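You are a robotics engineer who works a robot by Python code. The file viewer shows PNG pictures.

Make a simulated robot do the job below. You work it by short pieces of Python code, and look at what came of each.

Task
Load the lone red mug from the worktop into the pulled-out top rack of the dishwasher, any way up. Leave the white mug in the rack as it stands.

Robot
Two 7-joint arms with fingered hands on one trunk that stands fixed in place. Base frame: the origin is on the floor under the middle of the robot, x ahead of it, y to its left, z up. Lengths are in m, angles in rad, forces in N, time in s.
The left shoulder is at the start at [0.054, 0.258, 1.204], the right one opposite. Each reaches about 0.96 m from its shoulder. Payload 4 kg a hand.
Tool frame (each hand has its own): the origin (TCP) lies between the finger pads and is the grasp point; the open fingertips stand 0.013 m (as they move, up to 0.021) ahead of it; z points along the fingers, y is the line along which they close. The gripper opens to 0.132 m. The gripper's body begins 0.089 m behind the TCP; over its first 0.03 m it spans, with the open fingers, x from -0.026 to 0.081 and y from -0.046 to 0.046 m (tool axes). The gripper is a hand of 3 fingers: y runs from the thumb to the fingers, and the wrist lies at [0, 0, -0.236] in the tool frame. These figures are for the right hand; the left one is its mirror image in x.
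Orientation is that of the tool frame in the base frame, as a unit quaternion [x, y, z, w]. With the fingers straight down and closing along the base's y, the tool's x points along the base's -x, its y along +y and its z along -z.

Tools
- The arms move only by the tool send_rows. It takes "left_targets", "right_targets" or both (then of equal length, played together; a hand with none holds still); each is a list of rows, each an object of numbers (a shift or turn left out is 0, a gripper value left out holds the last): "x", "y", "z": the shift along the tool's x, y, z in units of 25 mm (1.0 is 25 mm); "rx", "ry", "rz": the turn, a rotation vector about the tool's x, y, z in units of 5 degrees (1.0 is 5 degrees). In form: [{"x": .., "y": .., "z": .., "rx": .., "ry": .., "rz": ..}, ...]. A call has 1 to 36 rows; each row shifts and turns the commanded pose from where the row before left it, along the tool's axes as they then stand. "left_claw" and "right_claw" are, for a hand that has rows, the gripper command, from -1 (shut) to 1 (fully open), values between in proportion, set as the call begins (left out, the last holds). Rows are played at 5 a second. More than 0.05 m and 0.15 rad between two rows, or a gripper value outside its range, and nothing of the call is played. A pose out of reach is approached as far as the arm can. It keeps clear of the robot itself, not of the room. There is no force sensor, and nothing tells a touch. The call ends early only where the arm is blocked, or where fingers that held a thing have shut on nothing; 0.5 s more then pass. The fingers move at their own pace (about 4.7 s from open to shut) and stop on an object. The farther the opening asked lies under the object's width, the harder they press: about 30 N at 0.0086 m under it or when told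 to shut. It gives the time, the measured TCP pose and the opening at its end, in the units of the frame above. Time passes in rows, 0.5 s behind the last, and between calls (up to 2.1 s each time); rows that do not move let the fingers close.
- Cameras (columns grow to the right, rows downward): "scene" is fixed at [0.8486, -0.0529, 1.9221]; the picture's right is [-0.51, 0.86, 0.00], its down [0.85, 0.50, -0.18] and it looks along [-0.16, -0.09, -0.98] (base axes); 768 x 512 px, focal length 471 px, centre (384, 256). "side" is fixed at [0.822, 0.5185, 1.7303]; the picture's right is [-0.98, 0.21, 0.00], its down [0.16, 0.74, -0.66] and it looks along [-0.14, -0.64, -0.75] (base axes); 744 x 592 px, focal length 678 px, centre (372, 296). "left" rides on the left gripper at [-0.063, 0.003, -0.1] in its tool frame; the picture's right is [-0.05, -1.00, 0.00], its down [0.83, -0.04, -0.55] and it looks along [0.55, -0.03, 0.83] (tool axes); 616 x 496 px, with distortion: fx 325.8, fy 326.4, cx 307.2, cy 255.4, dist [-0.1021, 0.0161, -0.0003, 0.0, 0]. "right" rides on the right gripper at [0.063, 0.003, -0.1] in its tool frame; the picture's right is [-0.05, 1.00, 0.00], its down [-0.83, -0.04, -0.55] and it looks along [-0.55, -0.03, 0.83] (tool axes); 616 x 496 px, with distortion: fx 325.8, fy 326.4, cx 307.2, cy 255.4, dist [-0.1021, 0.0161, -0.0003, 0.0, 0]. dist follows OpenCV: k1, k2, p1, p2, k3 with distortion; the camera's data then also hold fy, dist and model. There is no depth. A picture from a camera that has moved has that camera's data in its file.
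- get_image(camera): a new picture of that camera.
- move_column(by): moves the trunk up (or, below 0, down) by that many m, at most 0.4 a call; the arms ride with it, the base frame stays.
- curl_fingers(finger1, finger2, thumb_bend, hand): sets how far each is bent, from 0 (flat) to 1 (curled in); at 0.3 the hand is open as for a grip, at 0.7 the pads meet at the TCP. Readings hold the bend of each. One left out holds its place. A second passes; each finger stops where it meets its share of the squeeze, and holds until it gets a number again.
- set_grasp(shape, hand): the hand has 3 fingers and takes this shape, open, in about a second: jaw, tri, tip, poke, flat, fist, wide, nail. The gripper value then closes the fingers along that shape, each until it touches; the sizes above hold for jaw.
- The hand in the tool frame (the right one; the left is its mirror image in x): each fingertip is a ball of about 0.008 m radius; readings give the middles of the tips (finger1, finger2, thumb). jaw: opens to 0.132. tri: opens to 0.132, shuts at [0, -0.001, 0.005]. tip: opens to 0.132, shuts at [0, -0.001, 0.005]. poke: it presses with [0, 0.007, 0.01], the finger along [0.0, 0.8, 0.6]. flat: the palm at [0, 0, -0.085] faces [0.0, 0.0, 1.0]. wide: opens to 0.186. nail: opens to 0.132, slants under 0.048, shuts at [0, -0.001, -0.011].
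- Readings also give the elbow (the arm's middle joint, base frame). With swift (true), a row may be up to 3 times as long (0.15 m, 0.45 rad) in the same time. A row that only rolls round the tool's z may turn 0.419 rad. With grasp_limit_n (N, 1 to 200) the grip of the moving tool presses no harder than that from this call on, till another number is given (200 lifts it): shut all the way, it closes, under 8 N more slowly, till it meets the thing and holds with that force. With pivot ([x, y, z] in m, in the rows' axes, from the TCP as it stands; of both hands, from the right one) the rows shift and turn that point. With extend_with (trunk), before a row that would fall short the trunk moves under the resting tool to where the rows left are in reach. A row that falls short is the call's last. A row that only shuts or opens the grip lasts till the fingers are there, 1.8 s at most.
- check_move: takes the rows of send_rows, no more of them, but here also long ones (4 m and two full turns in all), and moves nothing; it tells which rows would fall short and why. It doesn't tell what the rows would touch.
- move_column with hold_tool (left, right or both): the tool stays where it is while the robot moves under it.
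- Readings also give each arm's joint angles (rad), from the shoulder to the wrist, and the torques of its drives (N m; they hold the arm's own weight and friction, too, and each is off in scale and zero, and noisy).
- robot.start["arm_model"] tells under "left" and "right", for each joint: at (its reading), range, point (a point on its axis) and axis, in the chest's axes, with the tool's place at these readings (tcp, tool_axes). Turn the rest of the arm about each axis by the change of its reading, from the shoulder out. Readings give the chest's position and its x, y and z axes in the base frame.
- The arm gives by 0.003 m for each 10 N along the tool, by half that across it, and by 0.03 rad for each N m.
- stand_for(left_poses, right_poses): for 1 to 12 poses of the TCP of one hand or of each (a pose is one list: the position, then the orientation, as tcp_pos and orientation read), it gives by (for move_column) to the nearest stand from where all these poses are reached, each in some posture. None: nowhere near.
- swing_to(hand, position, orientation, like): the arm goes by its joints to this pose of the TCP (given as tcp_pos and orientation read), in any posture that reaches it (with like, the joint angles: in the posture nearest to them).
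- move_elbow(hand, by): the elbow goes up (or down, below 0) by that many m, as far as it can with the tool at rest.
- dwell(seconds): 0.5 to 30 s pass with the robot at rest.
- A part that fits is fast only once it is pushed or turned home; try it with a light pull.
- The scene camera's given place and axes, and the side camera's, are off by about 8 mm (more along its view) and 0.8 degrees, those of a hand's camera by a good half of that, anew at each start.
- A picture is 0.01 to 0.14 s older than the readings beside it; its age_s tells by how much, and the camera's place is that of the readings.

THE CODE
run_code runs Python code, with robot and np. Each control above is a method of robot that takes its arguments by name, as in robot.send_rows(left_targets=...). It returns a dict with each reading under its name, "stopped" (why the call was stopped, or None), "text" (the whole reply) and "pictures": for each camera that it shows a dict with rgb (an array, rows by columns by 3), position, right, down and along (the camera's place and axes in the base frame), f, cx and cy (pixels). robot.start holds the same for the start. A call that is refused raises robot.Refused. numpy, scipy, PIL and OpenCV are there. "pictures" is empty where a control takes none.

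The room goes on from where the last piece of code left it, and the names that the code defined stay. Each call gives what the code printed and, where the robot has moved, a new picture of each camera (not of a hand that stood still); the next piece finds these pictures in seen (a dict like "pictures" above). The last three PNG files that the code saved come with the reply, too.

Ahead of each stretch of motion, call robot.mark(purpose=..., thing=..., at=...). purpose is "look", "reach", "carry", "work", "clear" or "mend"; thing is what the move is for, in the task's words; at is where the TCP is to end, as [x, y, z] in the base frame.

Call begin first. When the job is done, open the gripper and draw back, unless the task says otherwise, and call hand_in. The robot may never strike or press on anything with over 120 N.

Request:
begin()

```text
The code runs in /workdir/runs/start0.
time_s: 0.0
left_tcp_pos: [0.487, 0.0473, 1.1165]
left_orientation: [-0.001, 1.0, 0.001, -0.001]
left_opening: 0.1318
left_shape: jaw
left_bend: [0.3, 0.3, 0.3]
left_fingertips: [[-0.0119, 0.0738, 0.0048], [0.0119, 0.0746, 0.0048], [-0.0001, -0.0751, 0.0041]]
left_joint angles: [1.953, 0.499, -1.504, 1.597, -1.346, 1.747, -0.445]
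left_joint torques: [16.97, 0.06, 11.28, -1.47, 0.57, 0.14, -0.04]
left_elbow: [0.3581, 0.3967, 1.283]
right_tcp_pos: [0.4663, -0.3977, 1.17]
right_orientation: [0.0, 1.0, -0.001, 0.0]
right_opening: 0.1319
right_shape: jaw
right_bend: [0.3, 0.3, 0.3]
right_fingertips: [[0.0122, 0.0736, 0.0048], [-0.0118, 0.0741, 0.0054], [0.0002, -0.0747, 0.0043]]
right_joint angles: [-0.028, 2.149, 0.291, 1.716, -0.995, 1.574, 1.852]
right_joint torques: [11.82, 12.88, 7.16, -3.46, 0.77, -0.09, -0.01]
right_elbow: [0.1156, -0.5356, 1.3881]
trunk travel left (down, up): [-0.236, 0.226]
chest position: [0.0187, -0.0019, 1.2081]
chest axes: [[0.9908, 0.0004, -0.135], [-0.0002, 1.0, 0.0013], [0.135, -0.0012, 0.9908]]
at 0 s; pictures: scene, right, left, side
```

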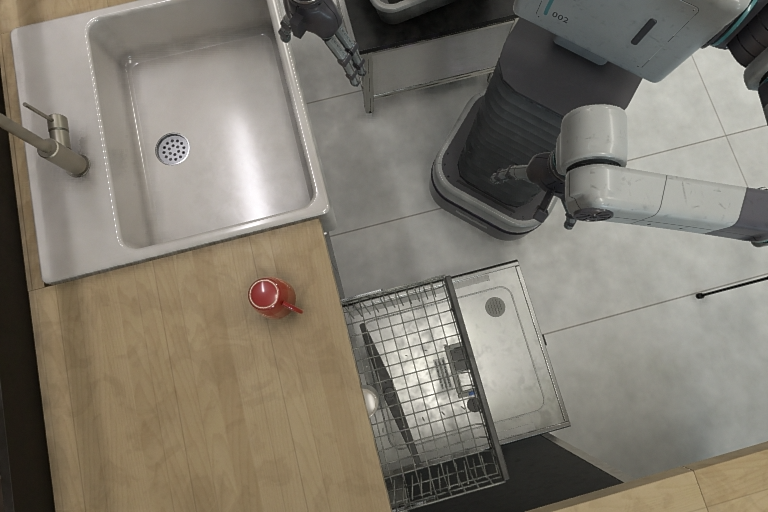

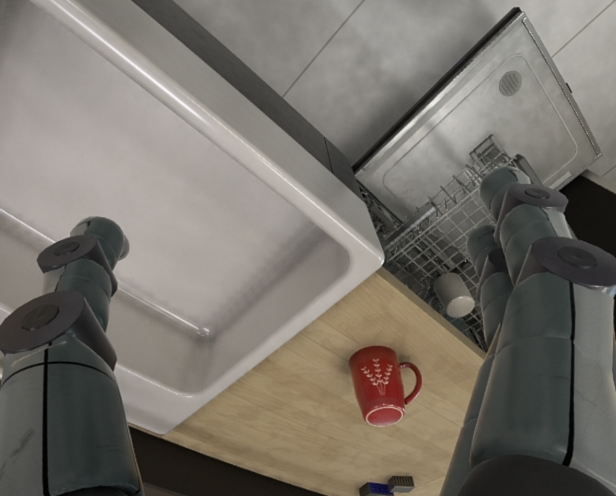

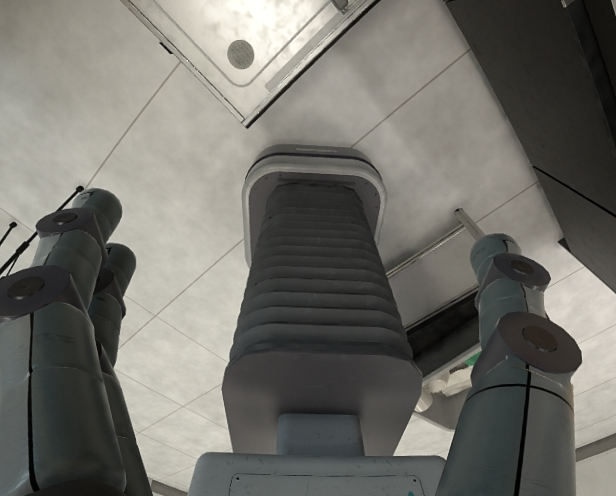

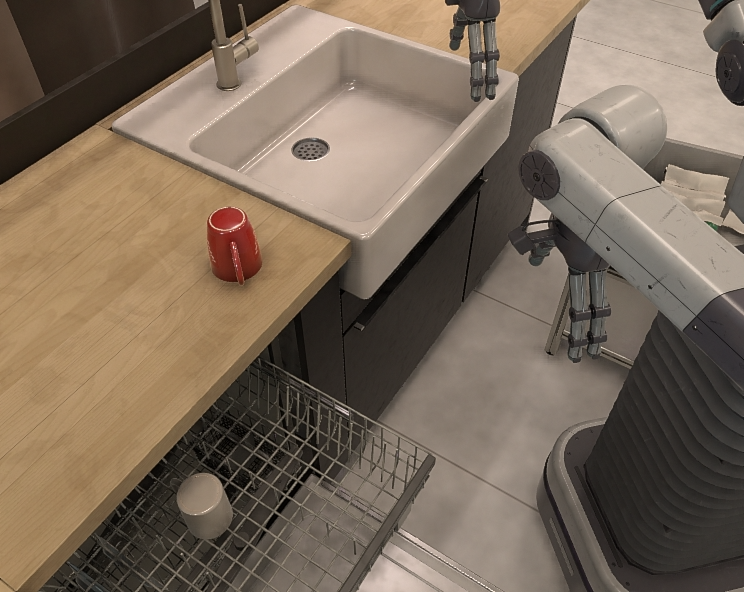

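```python
import numpy as np, cv2
from PIL import Image
S=robot.start
print(S.keys())
P=S['pictures']
for k,p in P.items():
    print(k,{a:(b if a!='rgb' else b.shape) for a,b in p.items()})
def crop(p,box,sc,name):
    im=Image.fromarray(p['rgb']).crop(box)
    im=im.resize((im.width*sc,im.height*sc),Image.BICUBIC); im.save(name)
crop(P['scene'],(230,255,330,340),10,'a.png')
crop(P['side'],(185,190,285,300),9,'b.png')
crop(P['right'],(335,330,440,440),9,'c.png')
print(S['arm_model'])
```

```text
dict_keys(['stopped', 'text', 'time_s', 'left_tcp_pos', 'left_orientation', 'left_opening', 'left_shape', 'left_bend', 'left_fingertips', 'left_joint angles', 'left_joint torques', 'left_elbow', 'right_tcp_pos', 'right_orientation', 'right_opening', 'right_shape', 'right_bend', 'right_fingertips', 'right_joint angles', 'right_joint torques', 'right_elbow', 'trunk travel left (down, up)', 'chest position', 'chest axes', 'pictures', 'arm_model'])
scene {'position': array([ 0.8486, -0.0529,  1.9221]), 'right': array([-0.5077,  0.8615,  0.    ]), 'down': array([ 0.8467,  0.499 , -0.1847]), 'along': array([-0.1591, -0.0938, -0.9828]), 'f': 470.7, 'cx': 384.0, 'cy': 256.0, 'age_s': 0.081, 'rgb': (512, 768, 3)}
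right {'position': array([ 0.4038, -0.3952,  1.2709]), 'right': array([ 5.250e-02,  9.986e-01, -1.000e-04]), 'down': array([ 0.8308, -0.0436,  0.5549]), 'along': array([ 0.5541, -0.0292, -0.8319]), 'f': 325.8, 'cx': 307.2, 'cy': 255.4, 'fy': 326.4, 'dist': array([-0.1021,  0.0161, -0.0003,  0.    ,  0.    ]), 'model': 'radial', 'age_s': 0.032, 'rgb': (496, 616, 3)}
left {'position': array([0.5497, 0.0509, 1.2162]), 'right': array([ 5.230e-02, -9.986e-01, -8.000e-04]), 'down': array([-0.8297, -0.0439,  0.5564]), 'along': array([-0.5557, -0.0285, -0.8308]), 'f': 325.8, 'cx': 307.2, 'cy': 255.4, 'fy': 326.4, 'dist': array([-0.1021,  0.0161, -0.0003,  0.    ,  0.    ]), 'model': 'radial', 'age_s': 0.036, 'rgb': (496, 616, 3)}
side {'position': array([0.822 , 0.5185, 1.7303]), 'right': array([-0.9769,  0.2137,  0.    ]), 'down': array([ 0.1608,  0.7354, -0.6583]), 'along': array([-0.1406, -0.6431, -0.7528]), 'f': 678.0, 'cx': 372.0, 'cy': 296.0, 'age_s': 0.123, 'rgb': (592, 744, 3)}
{'left': {'at': [1.9525, 0.49882, -1.50378, 1.5968, -1.34582, 1.7476, -0.44471], 'range': [[-1.15192, 2.96706], [-0.40143, 2.56563], [-2.56563, 2.56563], [0.03491, 2.51327], [-2.86234, 2.86234], [-2.00713, 2.00713], [-3.00197, 3.00197]], 'point': [[0.0355, 0.1861, 0.0002], [0.0355, 0.2597, 0.0001], [0.1184, 0.3085, 0.0337], [0.325, 0.3946, 0.1197], [0.3981, 0.3032, 0.1582], [0.4401, 0.0502, 0.2093], [0.4477, 0.0501, 0.1549]], 'axis': [[-0.0002, -1.0, 0.0012], [-0.3759, 0.0012, 0.9266], [-0.8138, -0.4787, -0.3295], [0.4048, -0.06, -0.9124], [-0.3957, 0.8881, -0.2339], [0.8939, 0.4308, 0.1237], [-0.1377, 0.0015, 0.9905]], 'slides': [False, False, False, False, False, False, False], 'tcp': [0.4727, 0.0499, -0.0247], 'tool_axes': [[-0.9905, -0.0007, -0.1377], [-0.0005, 1.0, -0.0015], [0.1377, -0.0015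, -0.9905]]}, 'right': {'at': [-0.0281, 2.14902, 0.29164, 1.71653, -0.99414, 1.57411, 1.85232], 'range': [[-1.15192, 2.96706], [-0.40143, 2.56563], [-2.56563, 2.56563], [0.03491, 2.51327], [-2.86234, 2.86234], [-2.00713, 2.00713], [-3.00197, 3.00197]], 'point': [[0.0354, -0.1831, 0.0007], [0.0354, -0.2567, 0.0008], [0.0367, -0.3419, 0.0566], [0.0702, -0.5359, 0.1936], [0.1884, -0.5282, 0.2278], [0.4114, -0.3955, 0.2595], [0.419, -0.3956, 0.205]], 'axis': [[-0.0002, -1.0, 0.0012], [-0.9997, 0.0002, 0.0244], [0.0132, -0.8367, 0.5475], [-0.2678, 0.5246, 0.8082], [0.9513, 0.2771, 0.1354], [-0.2742, 0.9608, -0.0398], [0.138, -0.0017, -0.9904]], 'slides': [False, False, False, False, False, False, False], 'tcp': [0.444, -0.3959, 0.0254], 'tool_axes': [[-0.9904, 0.0008, -0.138], [0.0011, 1.0, -0.0016], [0.138, -0.0017, -0.9904]]}}
at 0 s; pictures: a.png, b.png, c.png
```

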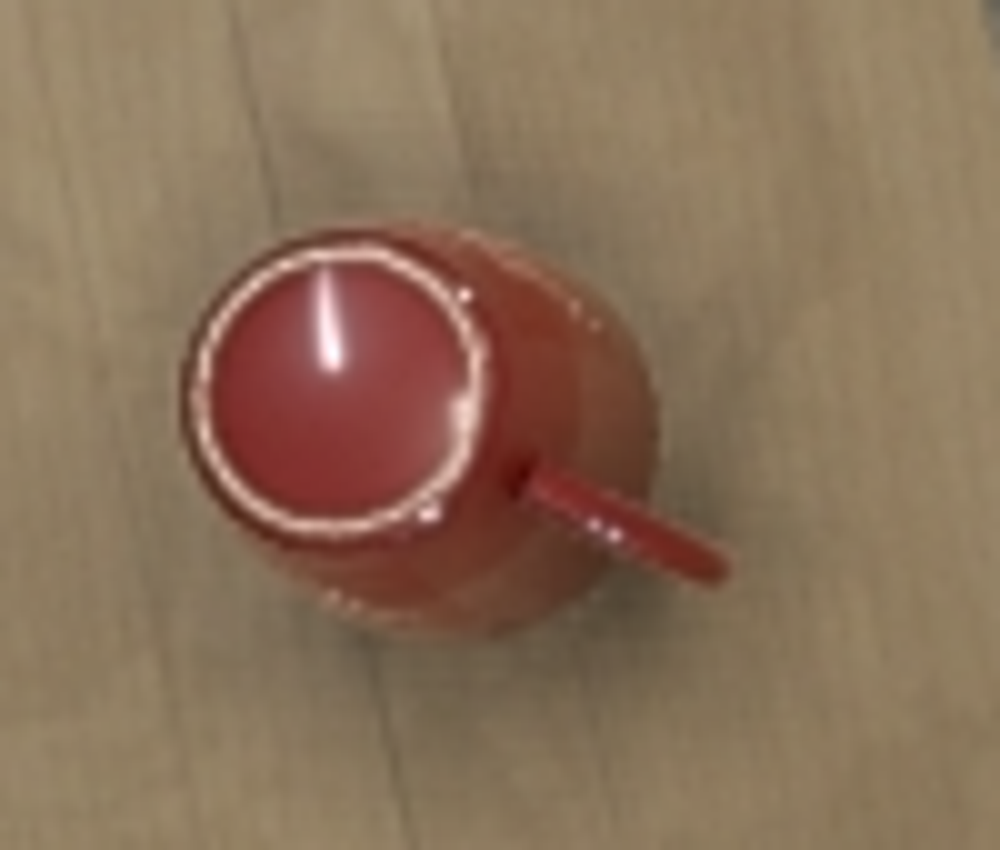

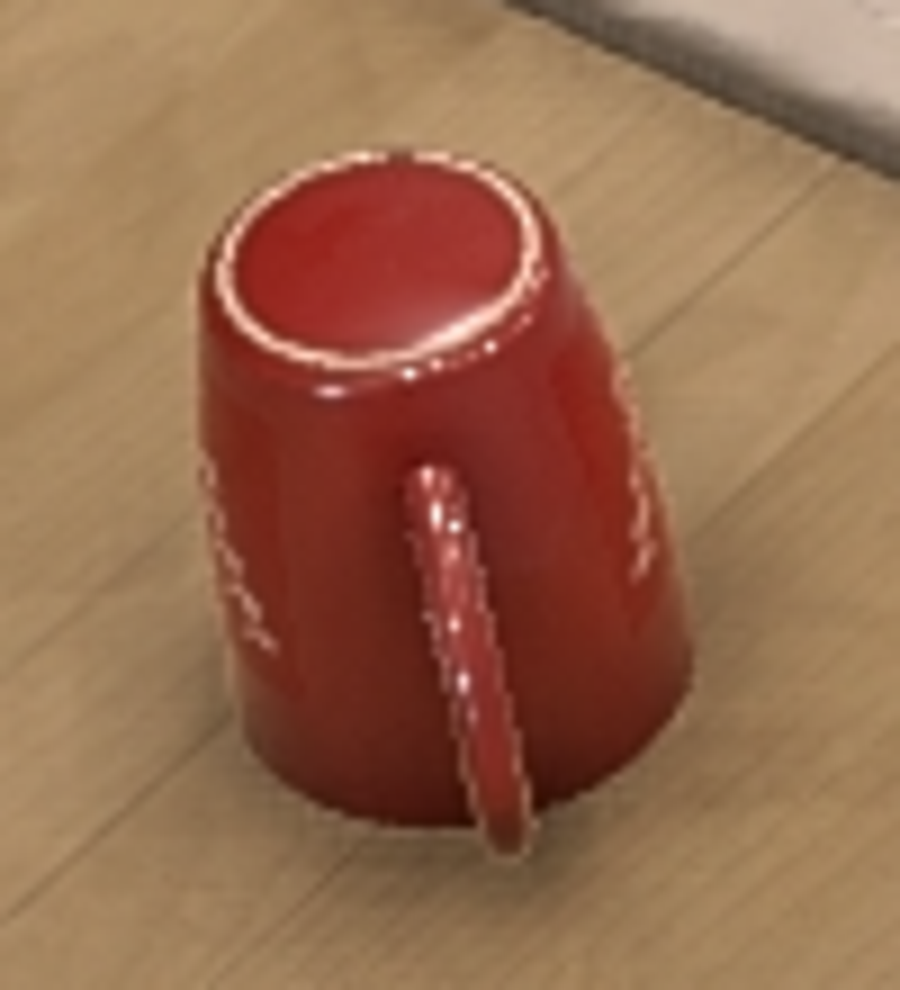

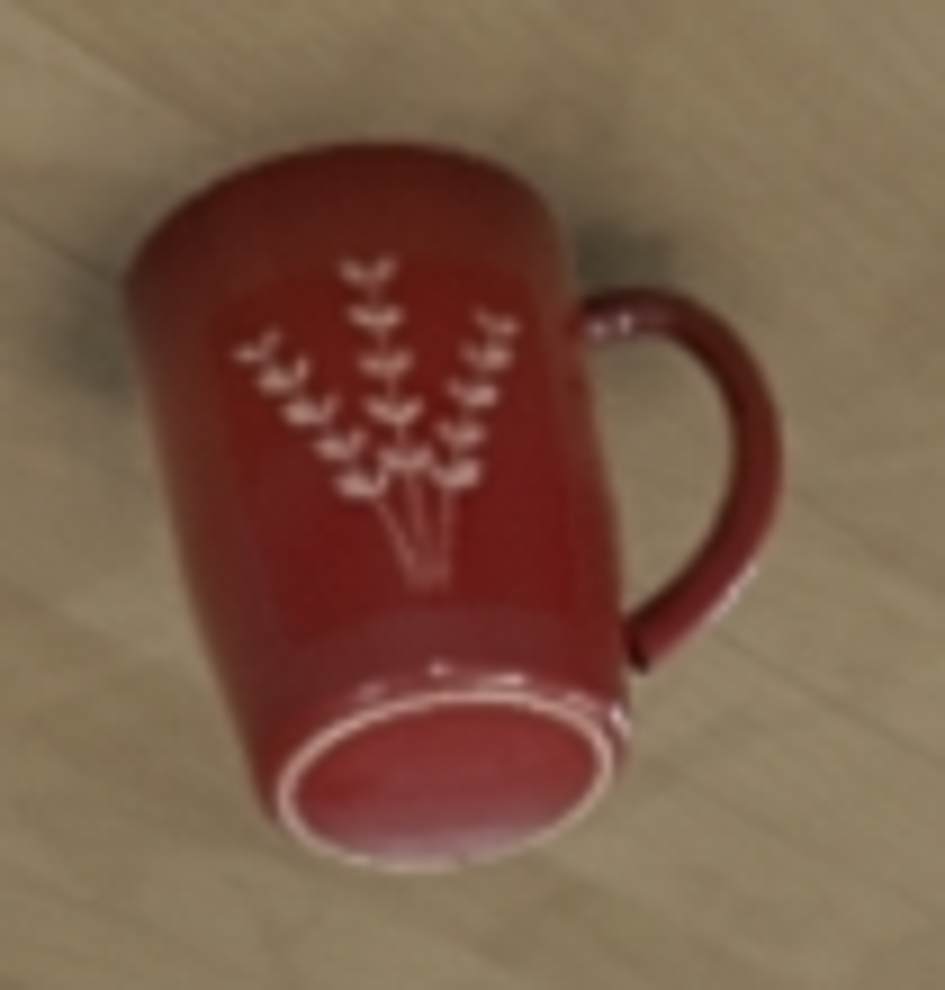

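```python
def ray(p,u,v):
    if 'dist' in p and p.get('dist') is not None:
        K=np.array([[p['f'],0,p['cx']],[0,p.get('fy',p['f']),p['cy']],[0,0,1.]])
        x,y=cv2.undistortPointsIter(np.array([[[u,v]]],float),K,np.array(p['dist'],float),None,None,(3,50,1e-9))[0,0]
    else:
        x=(u-p['cx'])/p['f']; y=(v-p['cy'])/p['f']
    d=x*np.array(p['right'])+y*np.array(p['down'])+np.array(p['along'])
    return np.array(p['position']),d/np.linalg.norm(d)
def proj(p,X):
    X=np.atleast_2d(X)-np.array(p['position'])
    x=X@p['right']/(X@p['along']); y=X@p['down']/(X@p['along'])
    if 'dist' in p and p.get('dist') is not None:
        k1,k2,p1,p2,k3=p['dist']; r2=x*x+y*y; s=1+k1*r2+k2*r2*r2+k3*r2**3
        x,y=x*s+2*p1*x*y+p2*(r2+2*x*x), y*s+p1*(r2+2*y*y)+2*p2*x*y
    return np.c_[p['cx']+p['f']*x,p['cy']+p.get('fy',p['f'])*y]
def tri(obs):
    A=np.zeros((3,3));b=np.zeros(3);R=[]
    for p,u,v in obs:
        o,d=ray(p,u,v); M=np.eye(3)-np.outer(d,d); A+=M;b+=M@o;R.append((o,M))
    X=np.linalg.solve(A,b)
    return X,[round(float(np.linalg.norm(M@(X-o))),4) for o,M in R]
def onz(p,u,v,z):
    o,d=ray(p,u,v); return o+d*(z-o[2])/d[2]
np.set_printoptions(precision=4,suppress=True)
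sc,sd,rt,lf=P['scene'],P['side'],P['right'],P['left']
obs=[(sc,230+33.8,255+38.9),(sd,185+378/9,190+259/9),(rt,335+446/9,330+782/9)]
print(tri(obs)); print(tri(obs[:2])); print(tri(obs[1:])); print(tri(obs[::2]))
# worktop corner
print('corner',tri([(sc,320,219.5),(sd,350,239.5),(rt,381,268)]))
crop(sc,(330,250,580,512),4,'a.png')
crop(sd,(30,340,450,592),3,'b.png')
crop(rt,(345,120,545,360),5,'c.png')
```

```text
(array([ 0.8794, -0.3032,  1.0086]), [0.0046, 0.0042, 0.001])
(array([ 0.8796, -0.3034,  1.0091]), [0.0044, 0.0044])
(array([ 0.8753, -0.3031,  1.0098]), [0.0003, 0.0003])
(array([ 0.8837, -0.3029,  1.006 ]), [0.0013, 0.0013])
corner (array([ 0.6792, -0.3121,  0.9087]), [0.0067, 0.0048, 0.0085])
at 0 s; pictures: a.png, b.png, c.png
```

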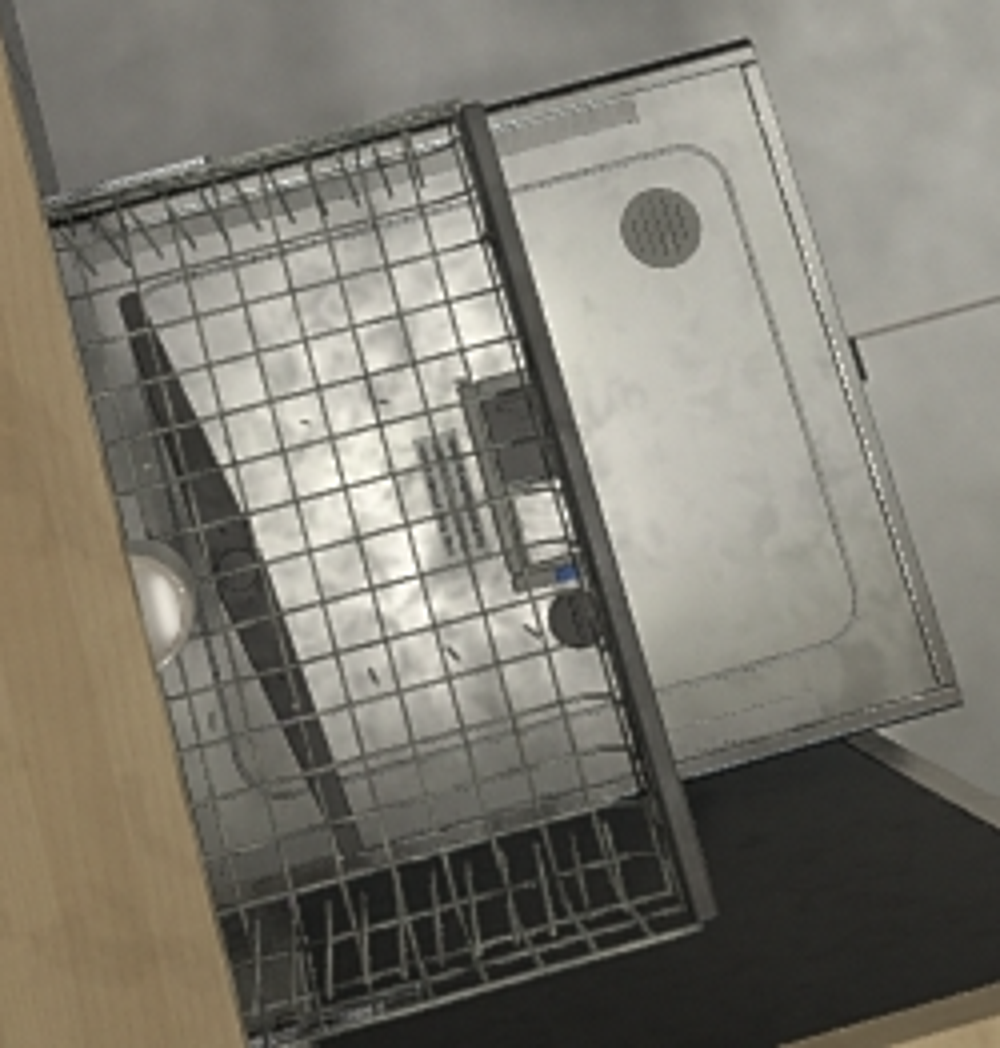

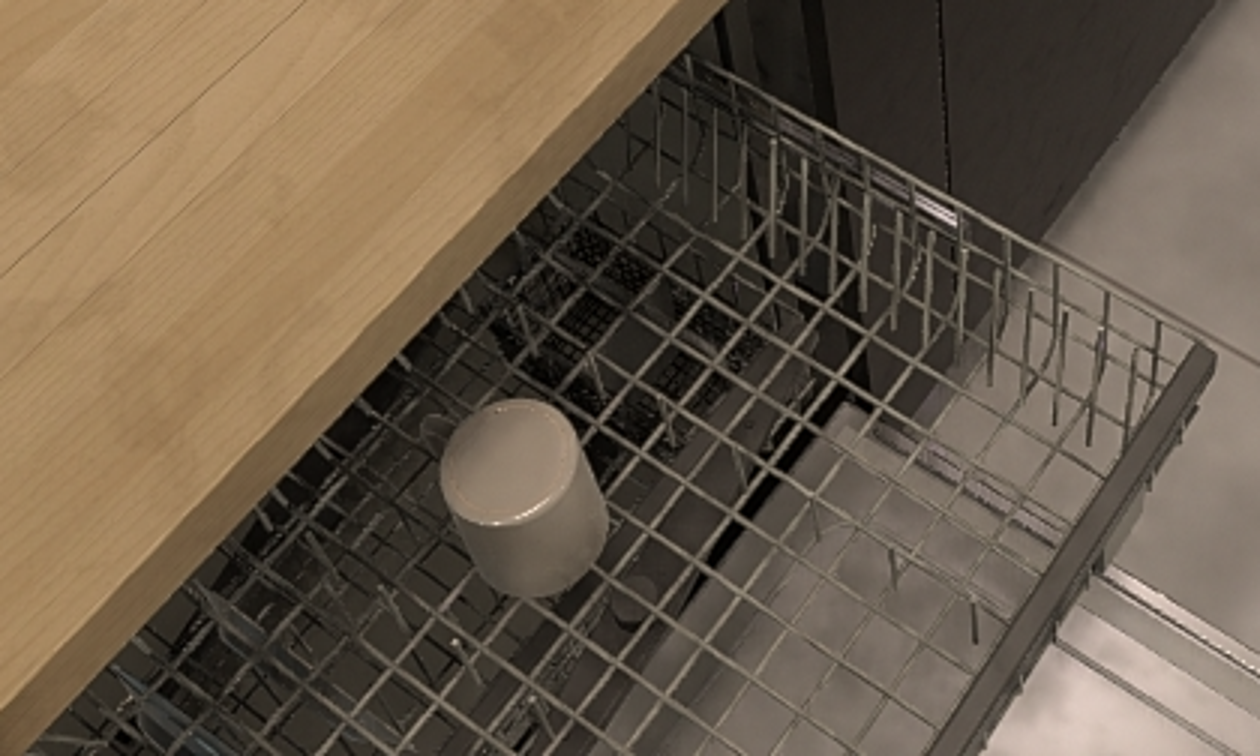

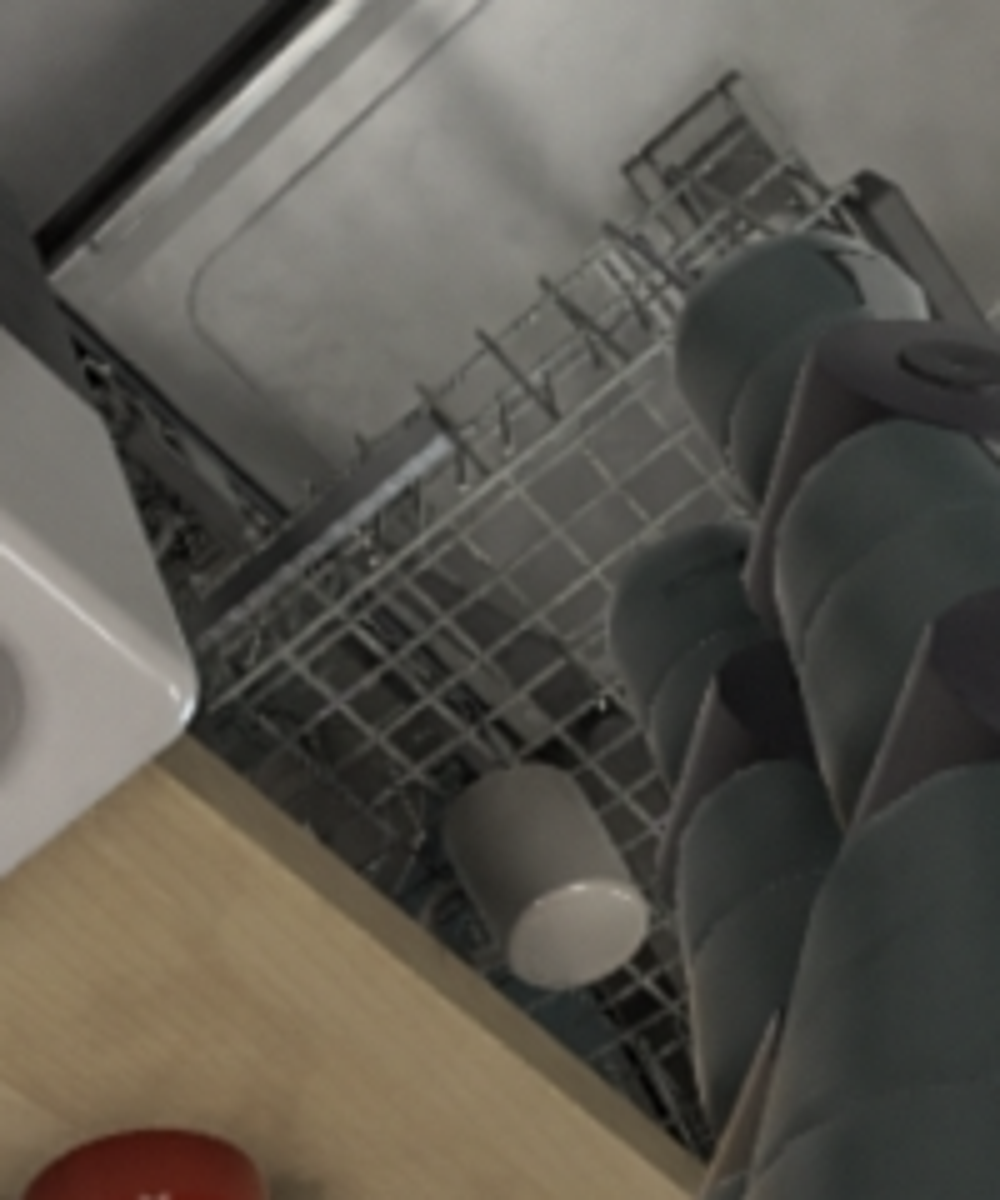

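```python
def avg(cam,n=8):
    acc=None
    for i in range(n):
        r=robot.get_image(camera=cam); p=r['pictures'][cam]
        acc=p['rgb'].astype(float) if acc is None else acc+p['rgb']
    q=dict(p); q['rgb']=np.clip(acc/n+.5,0,255).astype(np.uint8); return q,r
sc,r=avg('scene');sd,r=avg('side');rt,r=avg('right',4); lf,r=avg('left',4)
print(r['text'][:300])
def cropg(p,box,s,name,g=0.7,marks=None,grid=20):
    a=(255*(p['rgb']/255.)**g).astype(np.uint8)
    im=Image.fromarray(a).crop(box)
    im=np.array(im.resize((im.width*s,im.height*s),Image.LANCZOS))
    if grid:
        for u in range((box[0]//grid+1)*grid,box[2],grid):
            x=int((u+.5-box[0])*s); cv2.line(im,(x,0),(x,10),(255,255,0),1); cv2.putText(im,str(u),(x-12,22),0,0.4,(255,255,0),1)
        for v in range((box[1]//grid+1)*grid,box[3],grid):
            y=int((v+.5-box[1])*s); cv2.line(im,(0,y),(10,y),(255,255,0),1); cv2.putText(im,str(v),(12,y+4),0,0.4,(255,255,0),1)
    if marks is not None:
        for u,v in marks:
            cv2.circle(im,(int((u-box[0])*s),int((v-box[1])*s)),2,(0,255,255),-1)
    Image.fromarray(im).save(name)
cropg(sc,(335,265,495,405),7,'a.png',g=1)
cropg(sc,(355,380,515,512),7,'b.png',g=0.9)
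cropg(sd,(220,400,445,592),5,'c.png')
```

```text
taken
at 0 s; pictures: a.png, b.png, c.png
```

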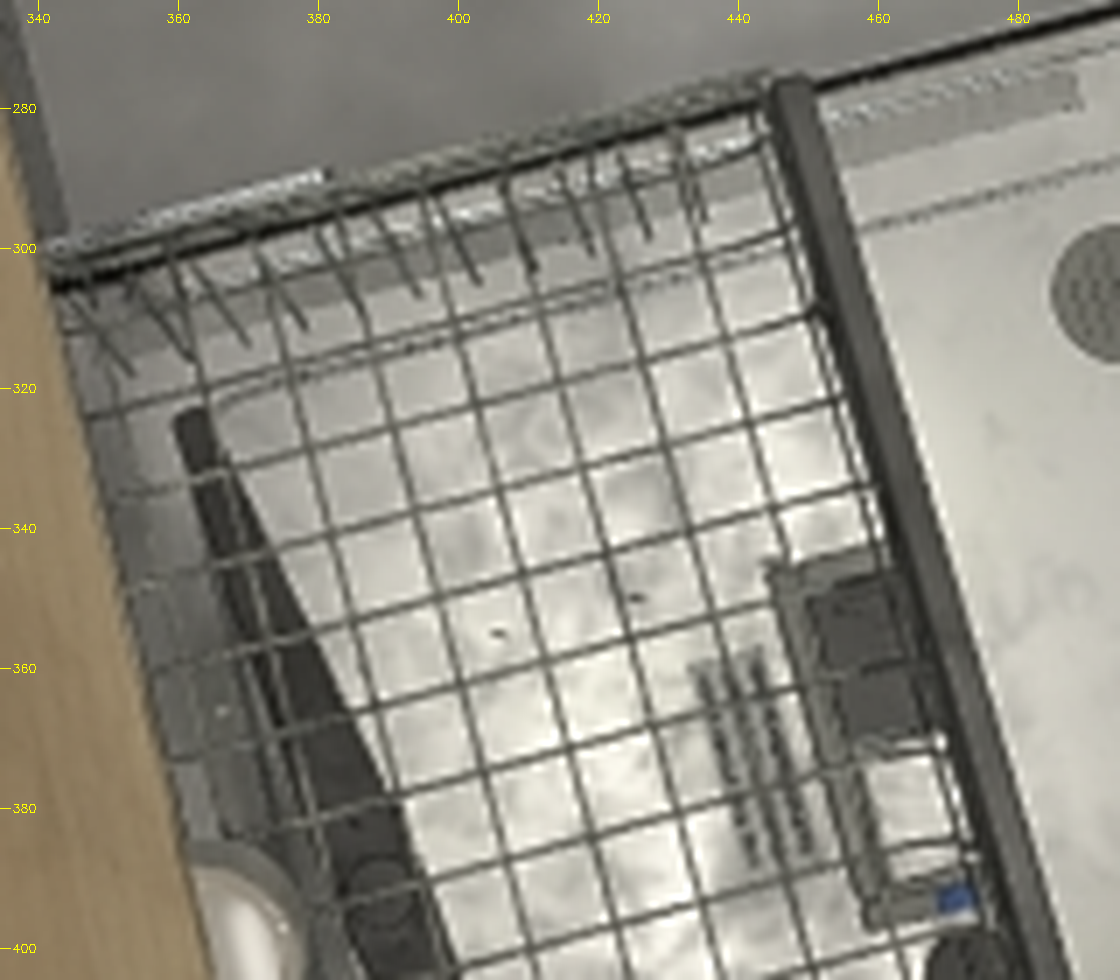

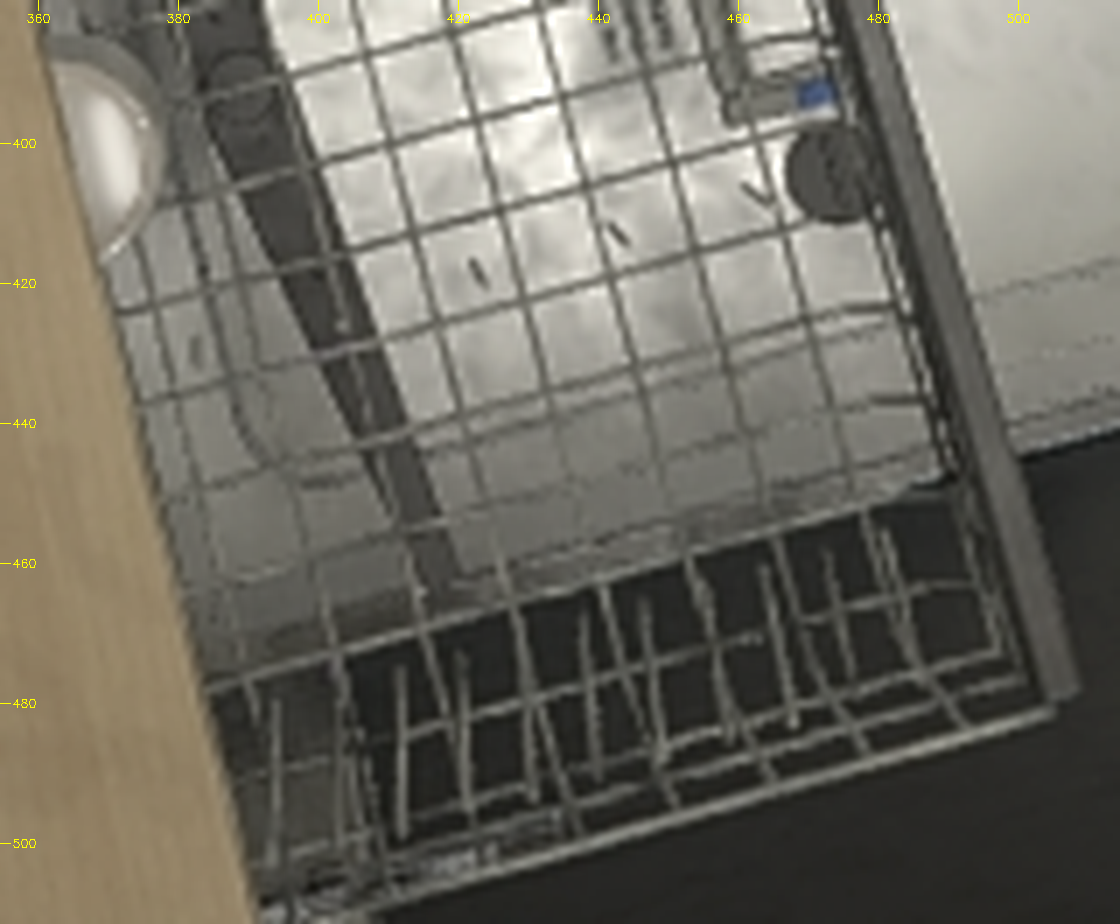

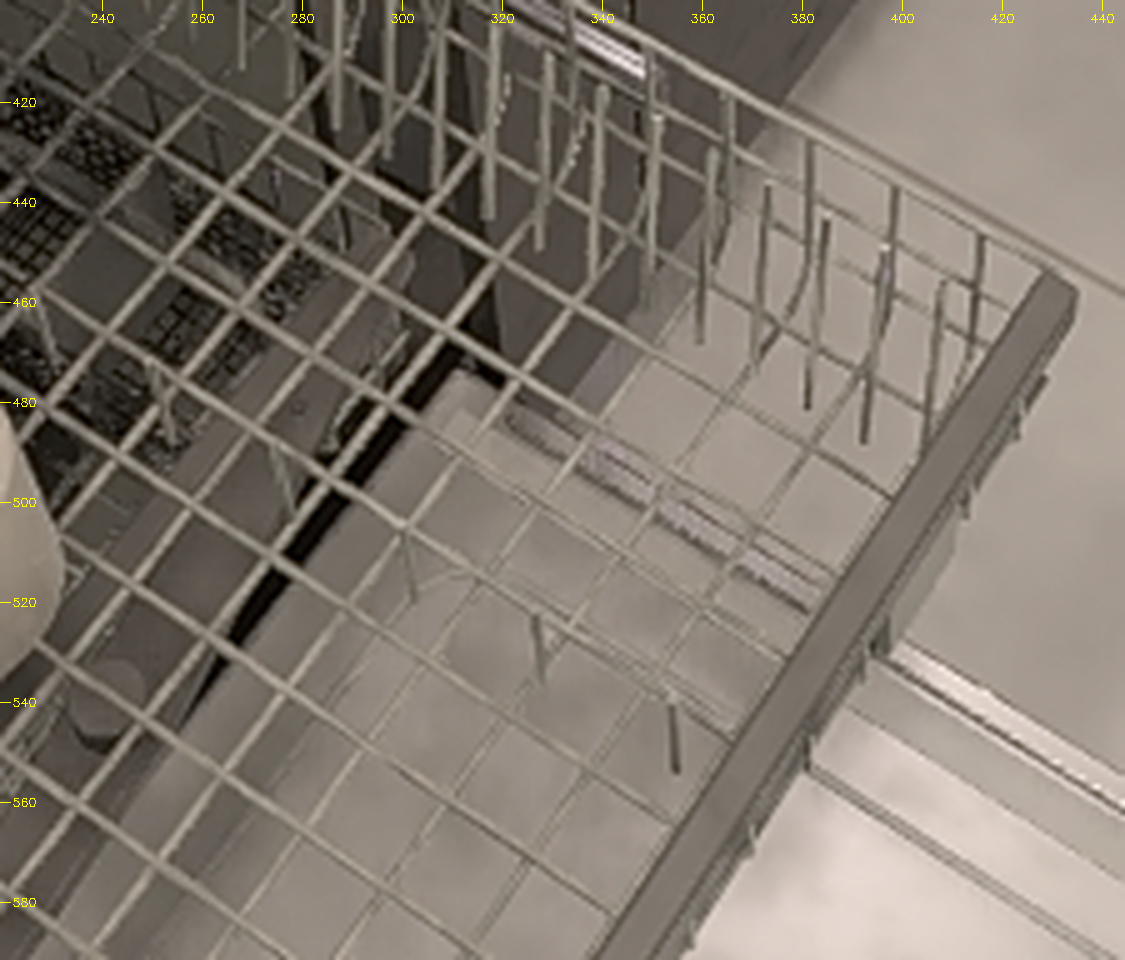

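```python
print('bar end',tri([(sc,448.1,276.1),(sd,432.6,455.6)]))
print('rail',tri([(sc,381.6,290.1),(sd,349,413.6),(rt,434.4,208)]))
print('white',tri([(sd,200,494),(rt,460.6,307)]))
for a,b,c in [((444.3,345.6),(355.4,554.4),(354.2,539.4)),((425,350.3),(328.6,536.5),(327,522.6)),((405.5,355.4),(302.8,520.3),(300.6,504))]:
    print(tri([(sc,*a),(sd,*b)]),tri([(sc,a[0]+2,a[1]),(sd,*c)]))
cropg(sc,(260,0,390,100),8,'a.png',g=0.8)
cropg(sd,(430,0,520,110),8,'b.png',g=0.8)
cropg(sd,(540,270,630,380),8,'c.png',g=0.8)
from scipy.spatial.transform import Rotation as Rot
for h in ('left','right'):
    R=Rot.from_quat(S[h+'_orientation']); T=np.array(S[h+'_tcp_pos'])+R.apply(S[h+'_fingertips'])
    print(h,T,proj(sc,T),proj(sd,T))
```

```text
bar end (array([0.6073, 0.0029, 0.6918]), [0.0027, 0.0027])
rail (array([ 0.7219, -0.1358,  0.6372]), [0.0048, 0.0041, 0.0042])
white (array([ 0.9954, -0.0274,  0.6586]), [0.0018, 0.0018])
(array([0.7617, 0.0948, 0.5744]), [0.0035, 0.0035]) (array([0.7625, 0.0927, 0.6352]), [0.0038, 0.0038])
(array([0.8007, 0.0544, 0.5738]), [0.0034, 0.0034]) (array([0.8002, 0.0543, 0.6327]), [0.0031, 0.0031])
(array([0.8403, 0.0144, 0.5695]), [0.0036, 0.0036]) (array([0.8384, 0.0156, 0.6387]), [0.0031, 0.0031])
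left [[ 0.4987  0.1211  1.1118]
 [ 0.4749  0.1219  1.1119]
 [ 0.4872 -0.0278  1.1122]] [[568.4955 222.3604]
 [574.8294 211.4113]
 [497.4319 176.4381]] [[576.1933 351.6662]
 [596.0743 348.5483]
 [537.0794 257.7617]]
right [[ 0.4541 -0.3241  1.1651]
 [ 0.4781 -0.3236  1.1645]
 [ 0.4661 -0.4724  1.1658]] [[365.1322  69.6215]
 [358.3829  80.6282]
 [290.6851  36.391 ]] [[491.3077  91.9526]
 [476.1121  94.3857]
 [454.8573  43.4046]]
at 0 s; pictures: a.png, b.png, c.png
```

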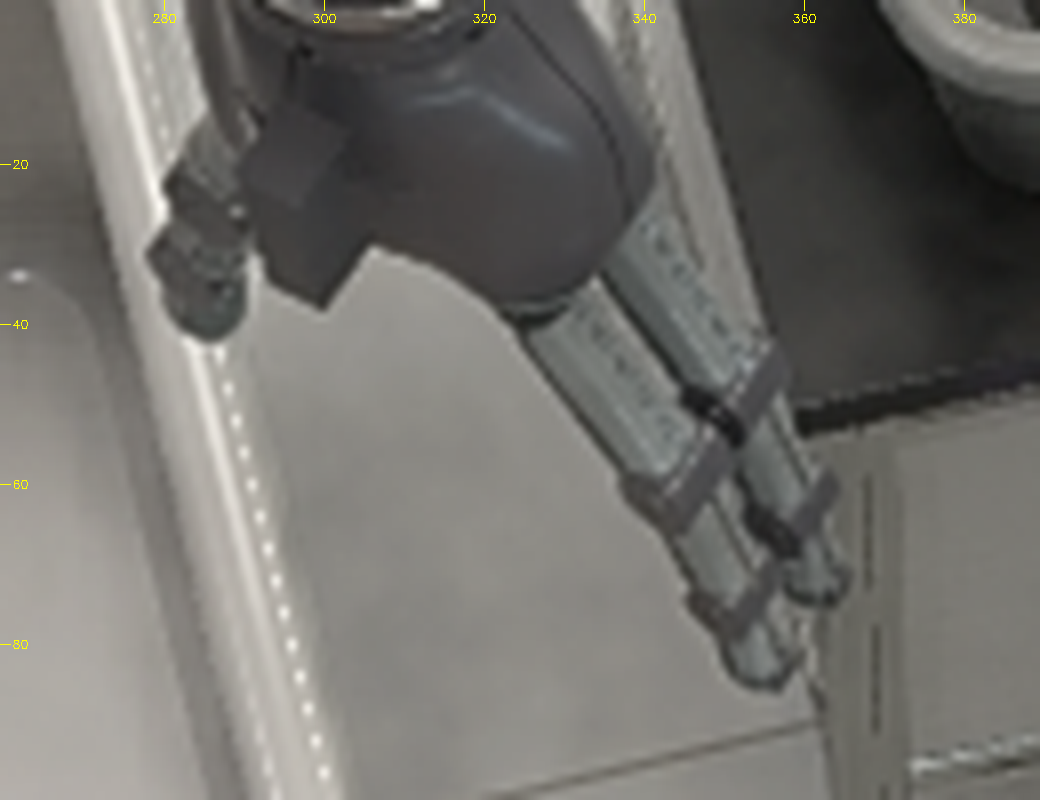

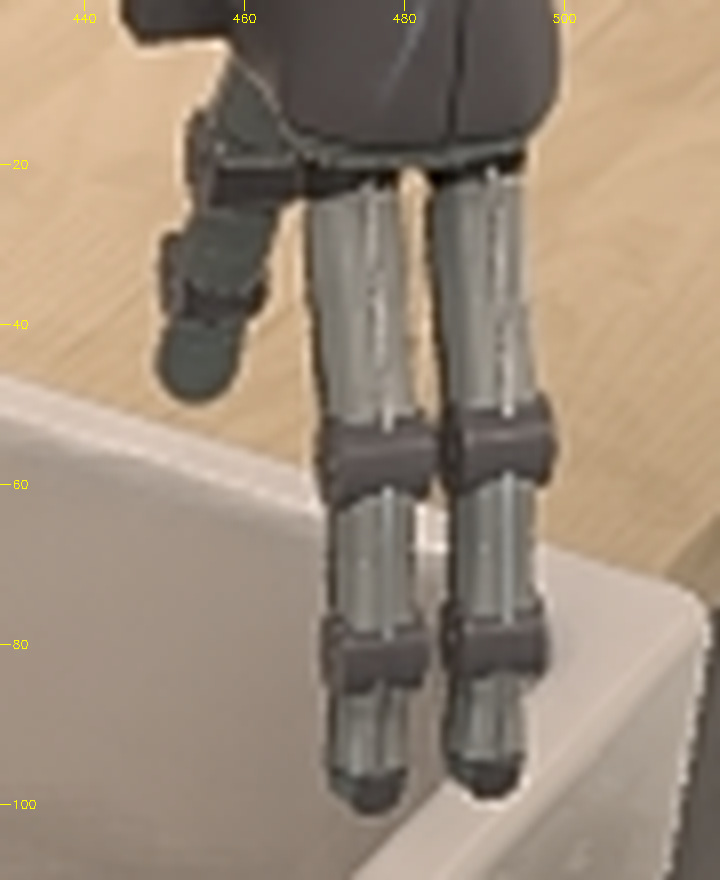

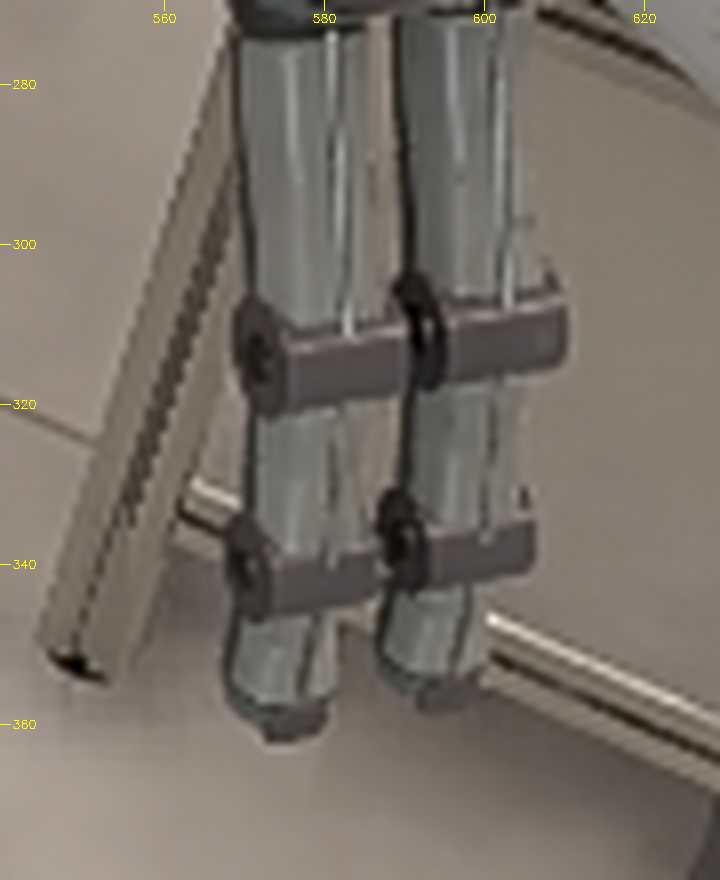

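```python
def orient(yaw,tilt=0,tdir=0):
    # fingers down; yaw about base z (0: closing along base y); tilt leans fingers toward azimuth tdir
    R0=Rot.from_quat([0,1,0,0]); R=Rot.from_euler('z',yaw,degrees=True)*R0
    ax=np.array([np.sin(np.radians(tdir)),-np.cos(np.radians(tdir)),0])
    return Rot.from_rotvec(ax*np.radians(tilt))*R
print(orient(0,30,0).as_matrix())
for hand in ('right','left'):
  for tilt in (0,15,30,45):
    for nm,pos in (('mug',[0.879,-0.303,0.975]),('rack',[0.85,0.12,0.64]),('rack2',[0.73,0.0,0.64])):
        out=[]
        for yaw in (-90,0,90,180):
            r=robot.stand_for(**{hand+'_poses':[pos+list(orient(yaw,tilt,0).as_quat())]})
            out.append(r.get('by'))
        print(hand,tilt,nm,out)
print(r)
cropg(rt,(480,0,616,190),6,'a.png',g=0.8)
cropg(lf,(150,20,290,140),7,'b.png',g=1)
cropg(sc,(470,250,580,440),6,'c.png',g=1)
```

```text
[[-0.866  0.     0.5  ]
 [ 0.     1.     0.   ]
 [-0.5    0.    -0.866]]
right 0 mug [None, None, None, None]
right 0 rack [None, None, None, None]
right 0 rack2 [-0.2, -0.2, -0.2, -0.2]
right 15 mug [None, None, None, None]
right 15 rack [None, None, None, None]
right 15 rack2 [-0.1, -0.1, -0.2, -0.1]
right 30 mug [-0.2, -0.2, -0.2, -0.2]
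right 30 rack [None, None, None, None]
right 30 rack2 [-0.1, -0.1, -0.1, -0.1]
right 45 mug [-0.2, -0.2, -0.2, -0.2]
right 45 rack [None, None, None, None]
right 45 rack2 [-0.1, -0.1, -0.1, -0.1]
left 0 mug [None, None, None, None]
left 0 rack [None, None, None, None]
left 0 rack2 [-0.2, -0.2, -0.2, -0.2]
left 15 mug [None, None, None, None]
left 15 rack [-0.2, -0.2, -0.2, -0.2]
left 15 rack2 [-0.2, -0.2, -0.2, -0.2]
left 30 mug [None, None, None, None]
left 30 rack [-0.2, -0.2, -0.2, -0.2]
left 30 rack2 [-0.2, -0.2, -0.2, -0.2]
left 45 mug [None, None, None, None]
left 45 rack [-0.2, -0.2, -0.2, -0.2]
left 45 rack2 [-0.2, -0.2, -0.2, -0.2]
{'stopped': None, 'text': 'by: -0.2', 'by': -0.2, 'pictures': {}}
at 0 s; pictures: scene, side, a.png, b.png, c.png
```

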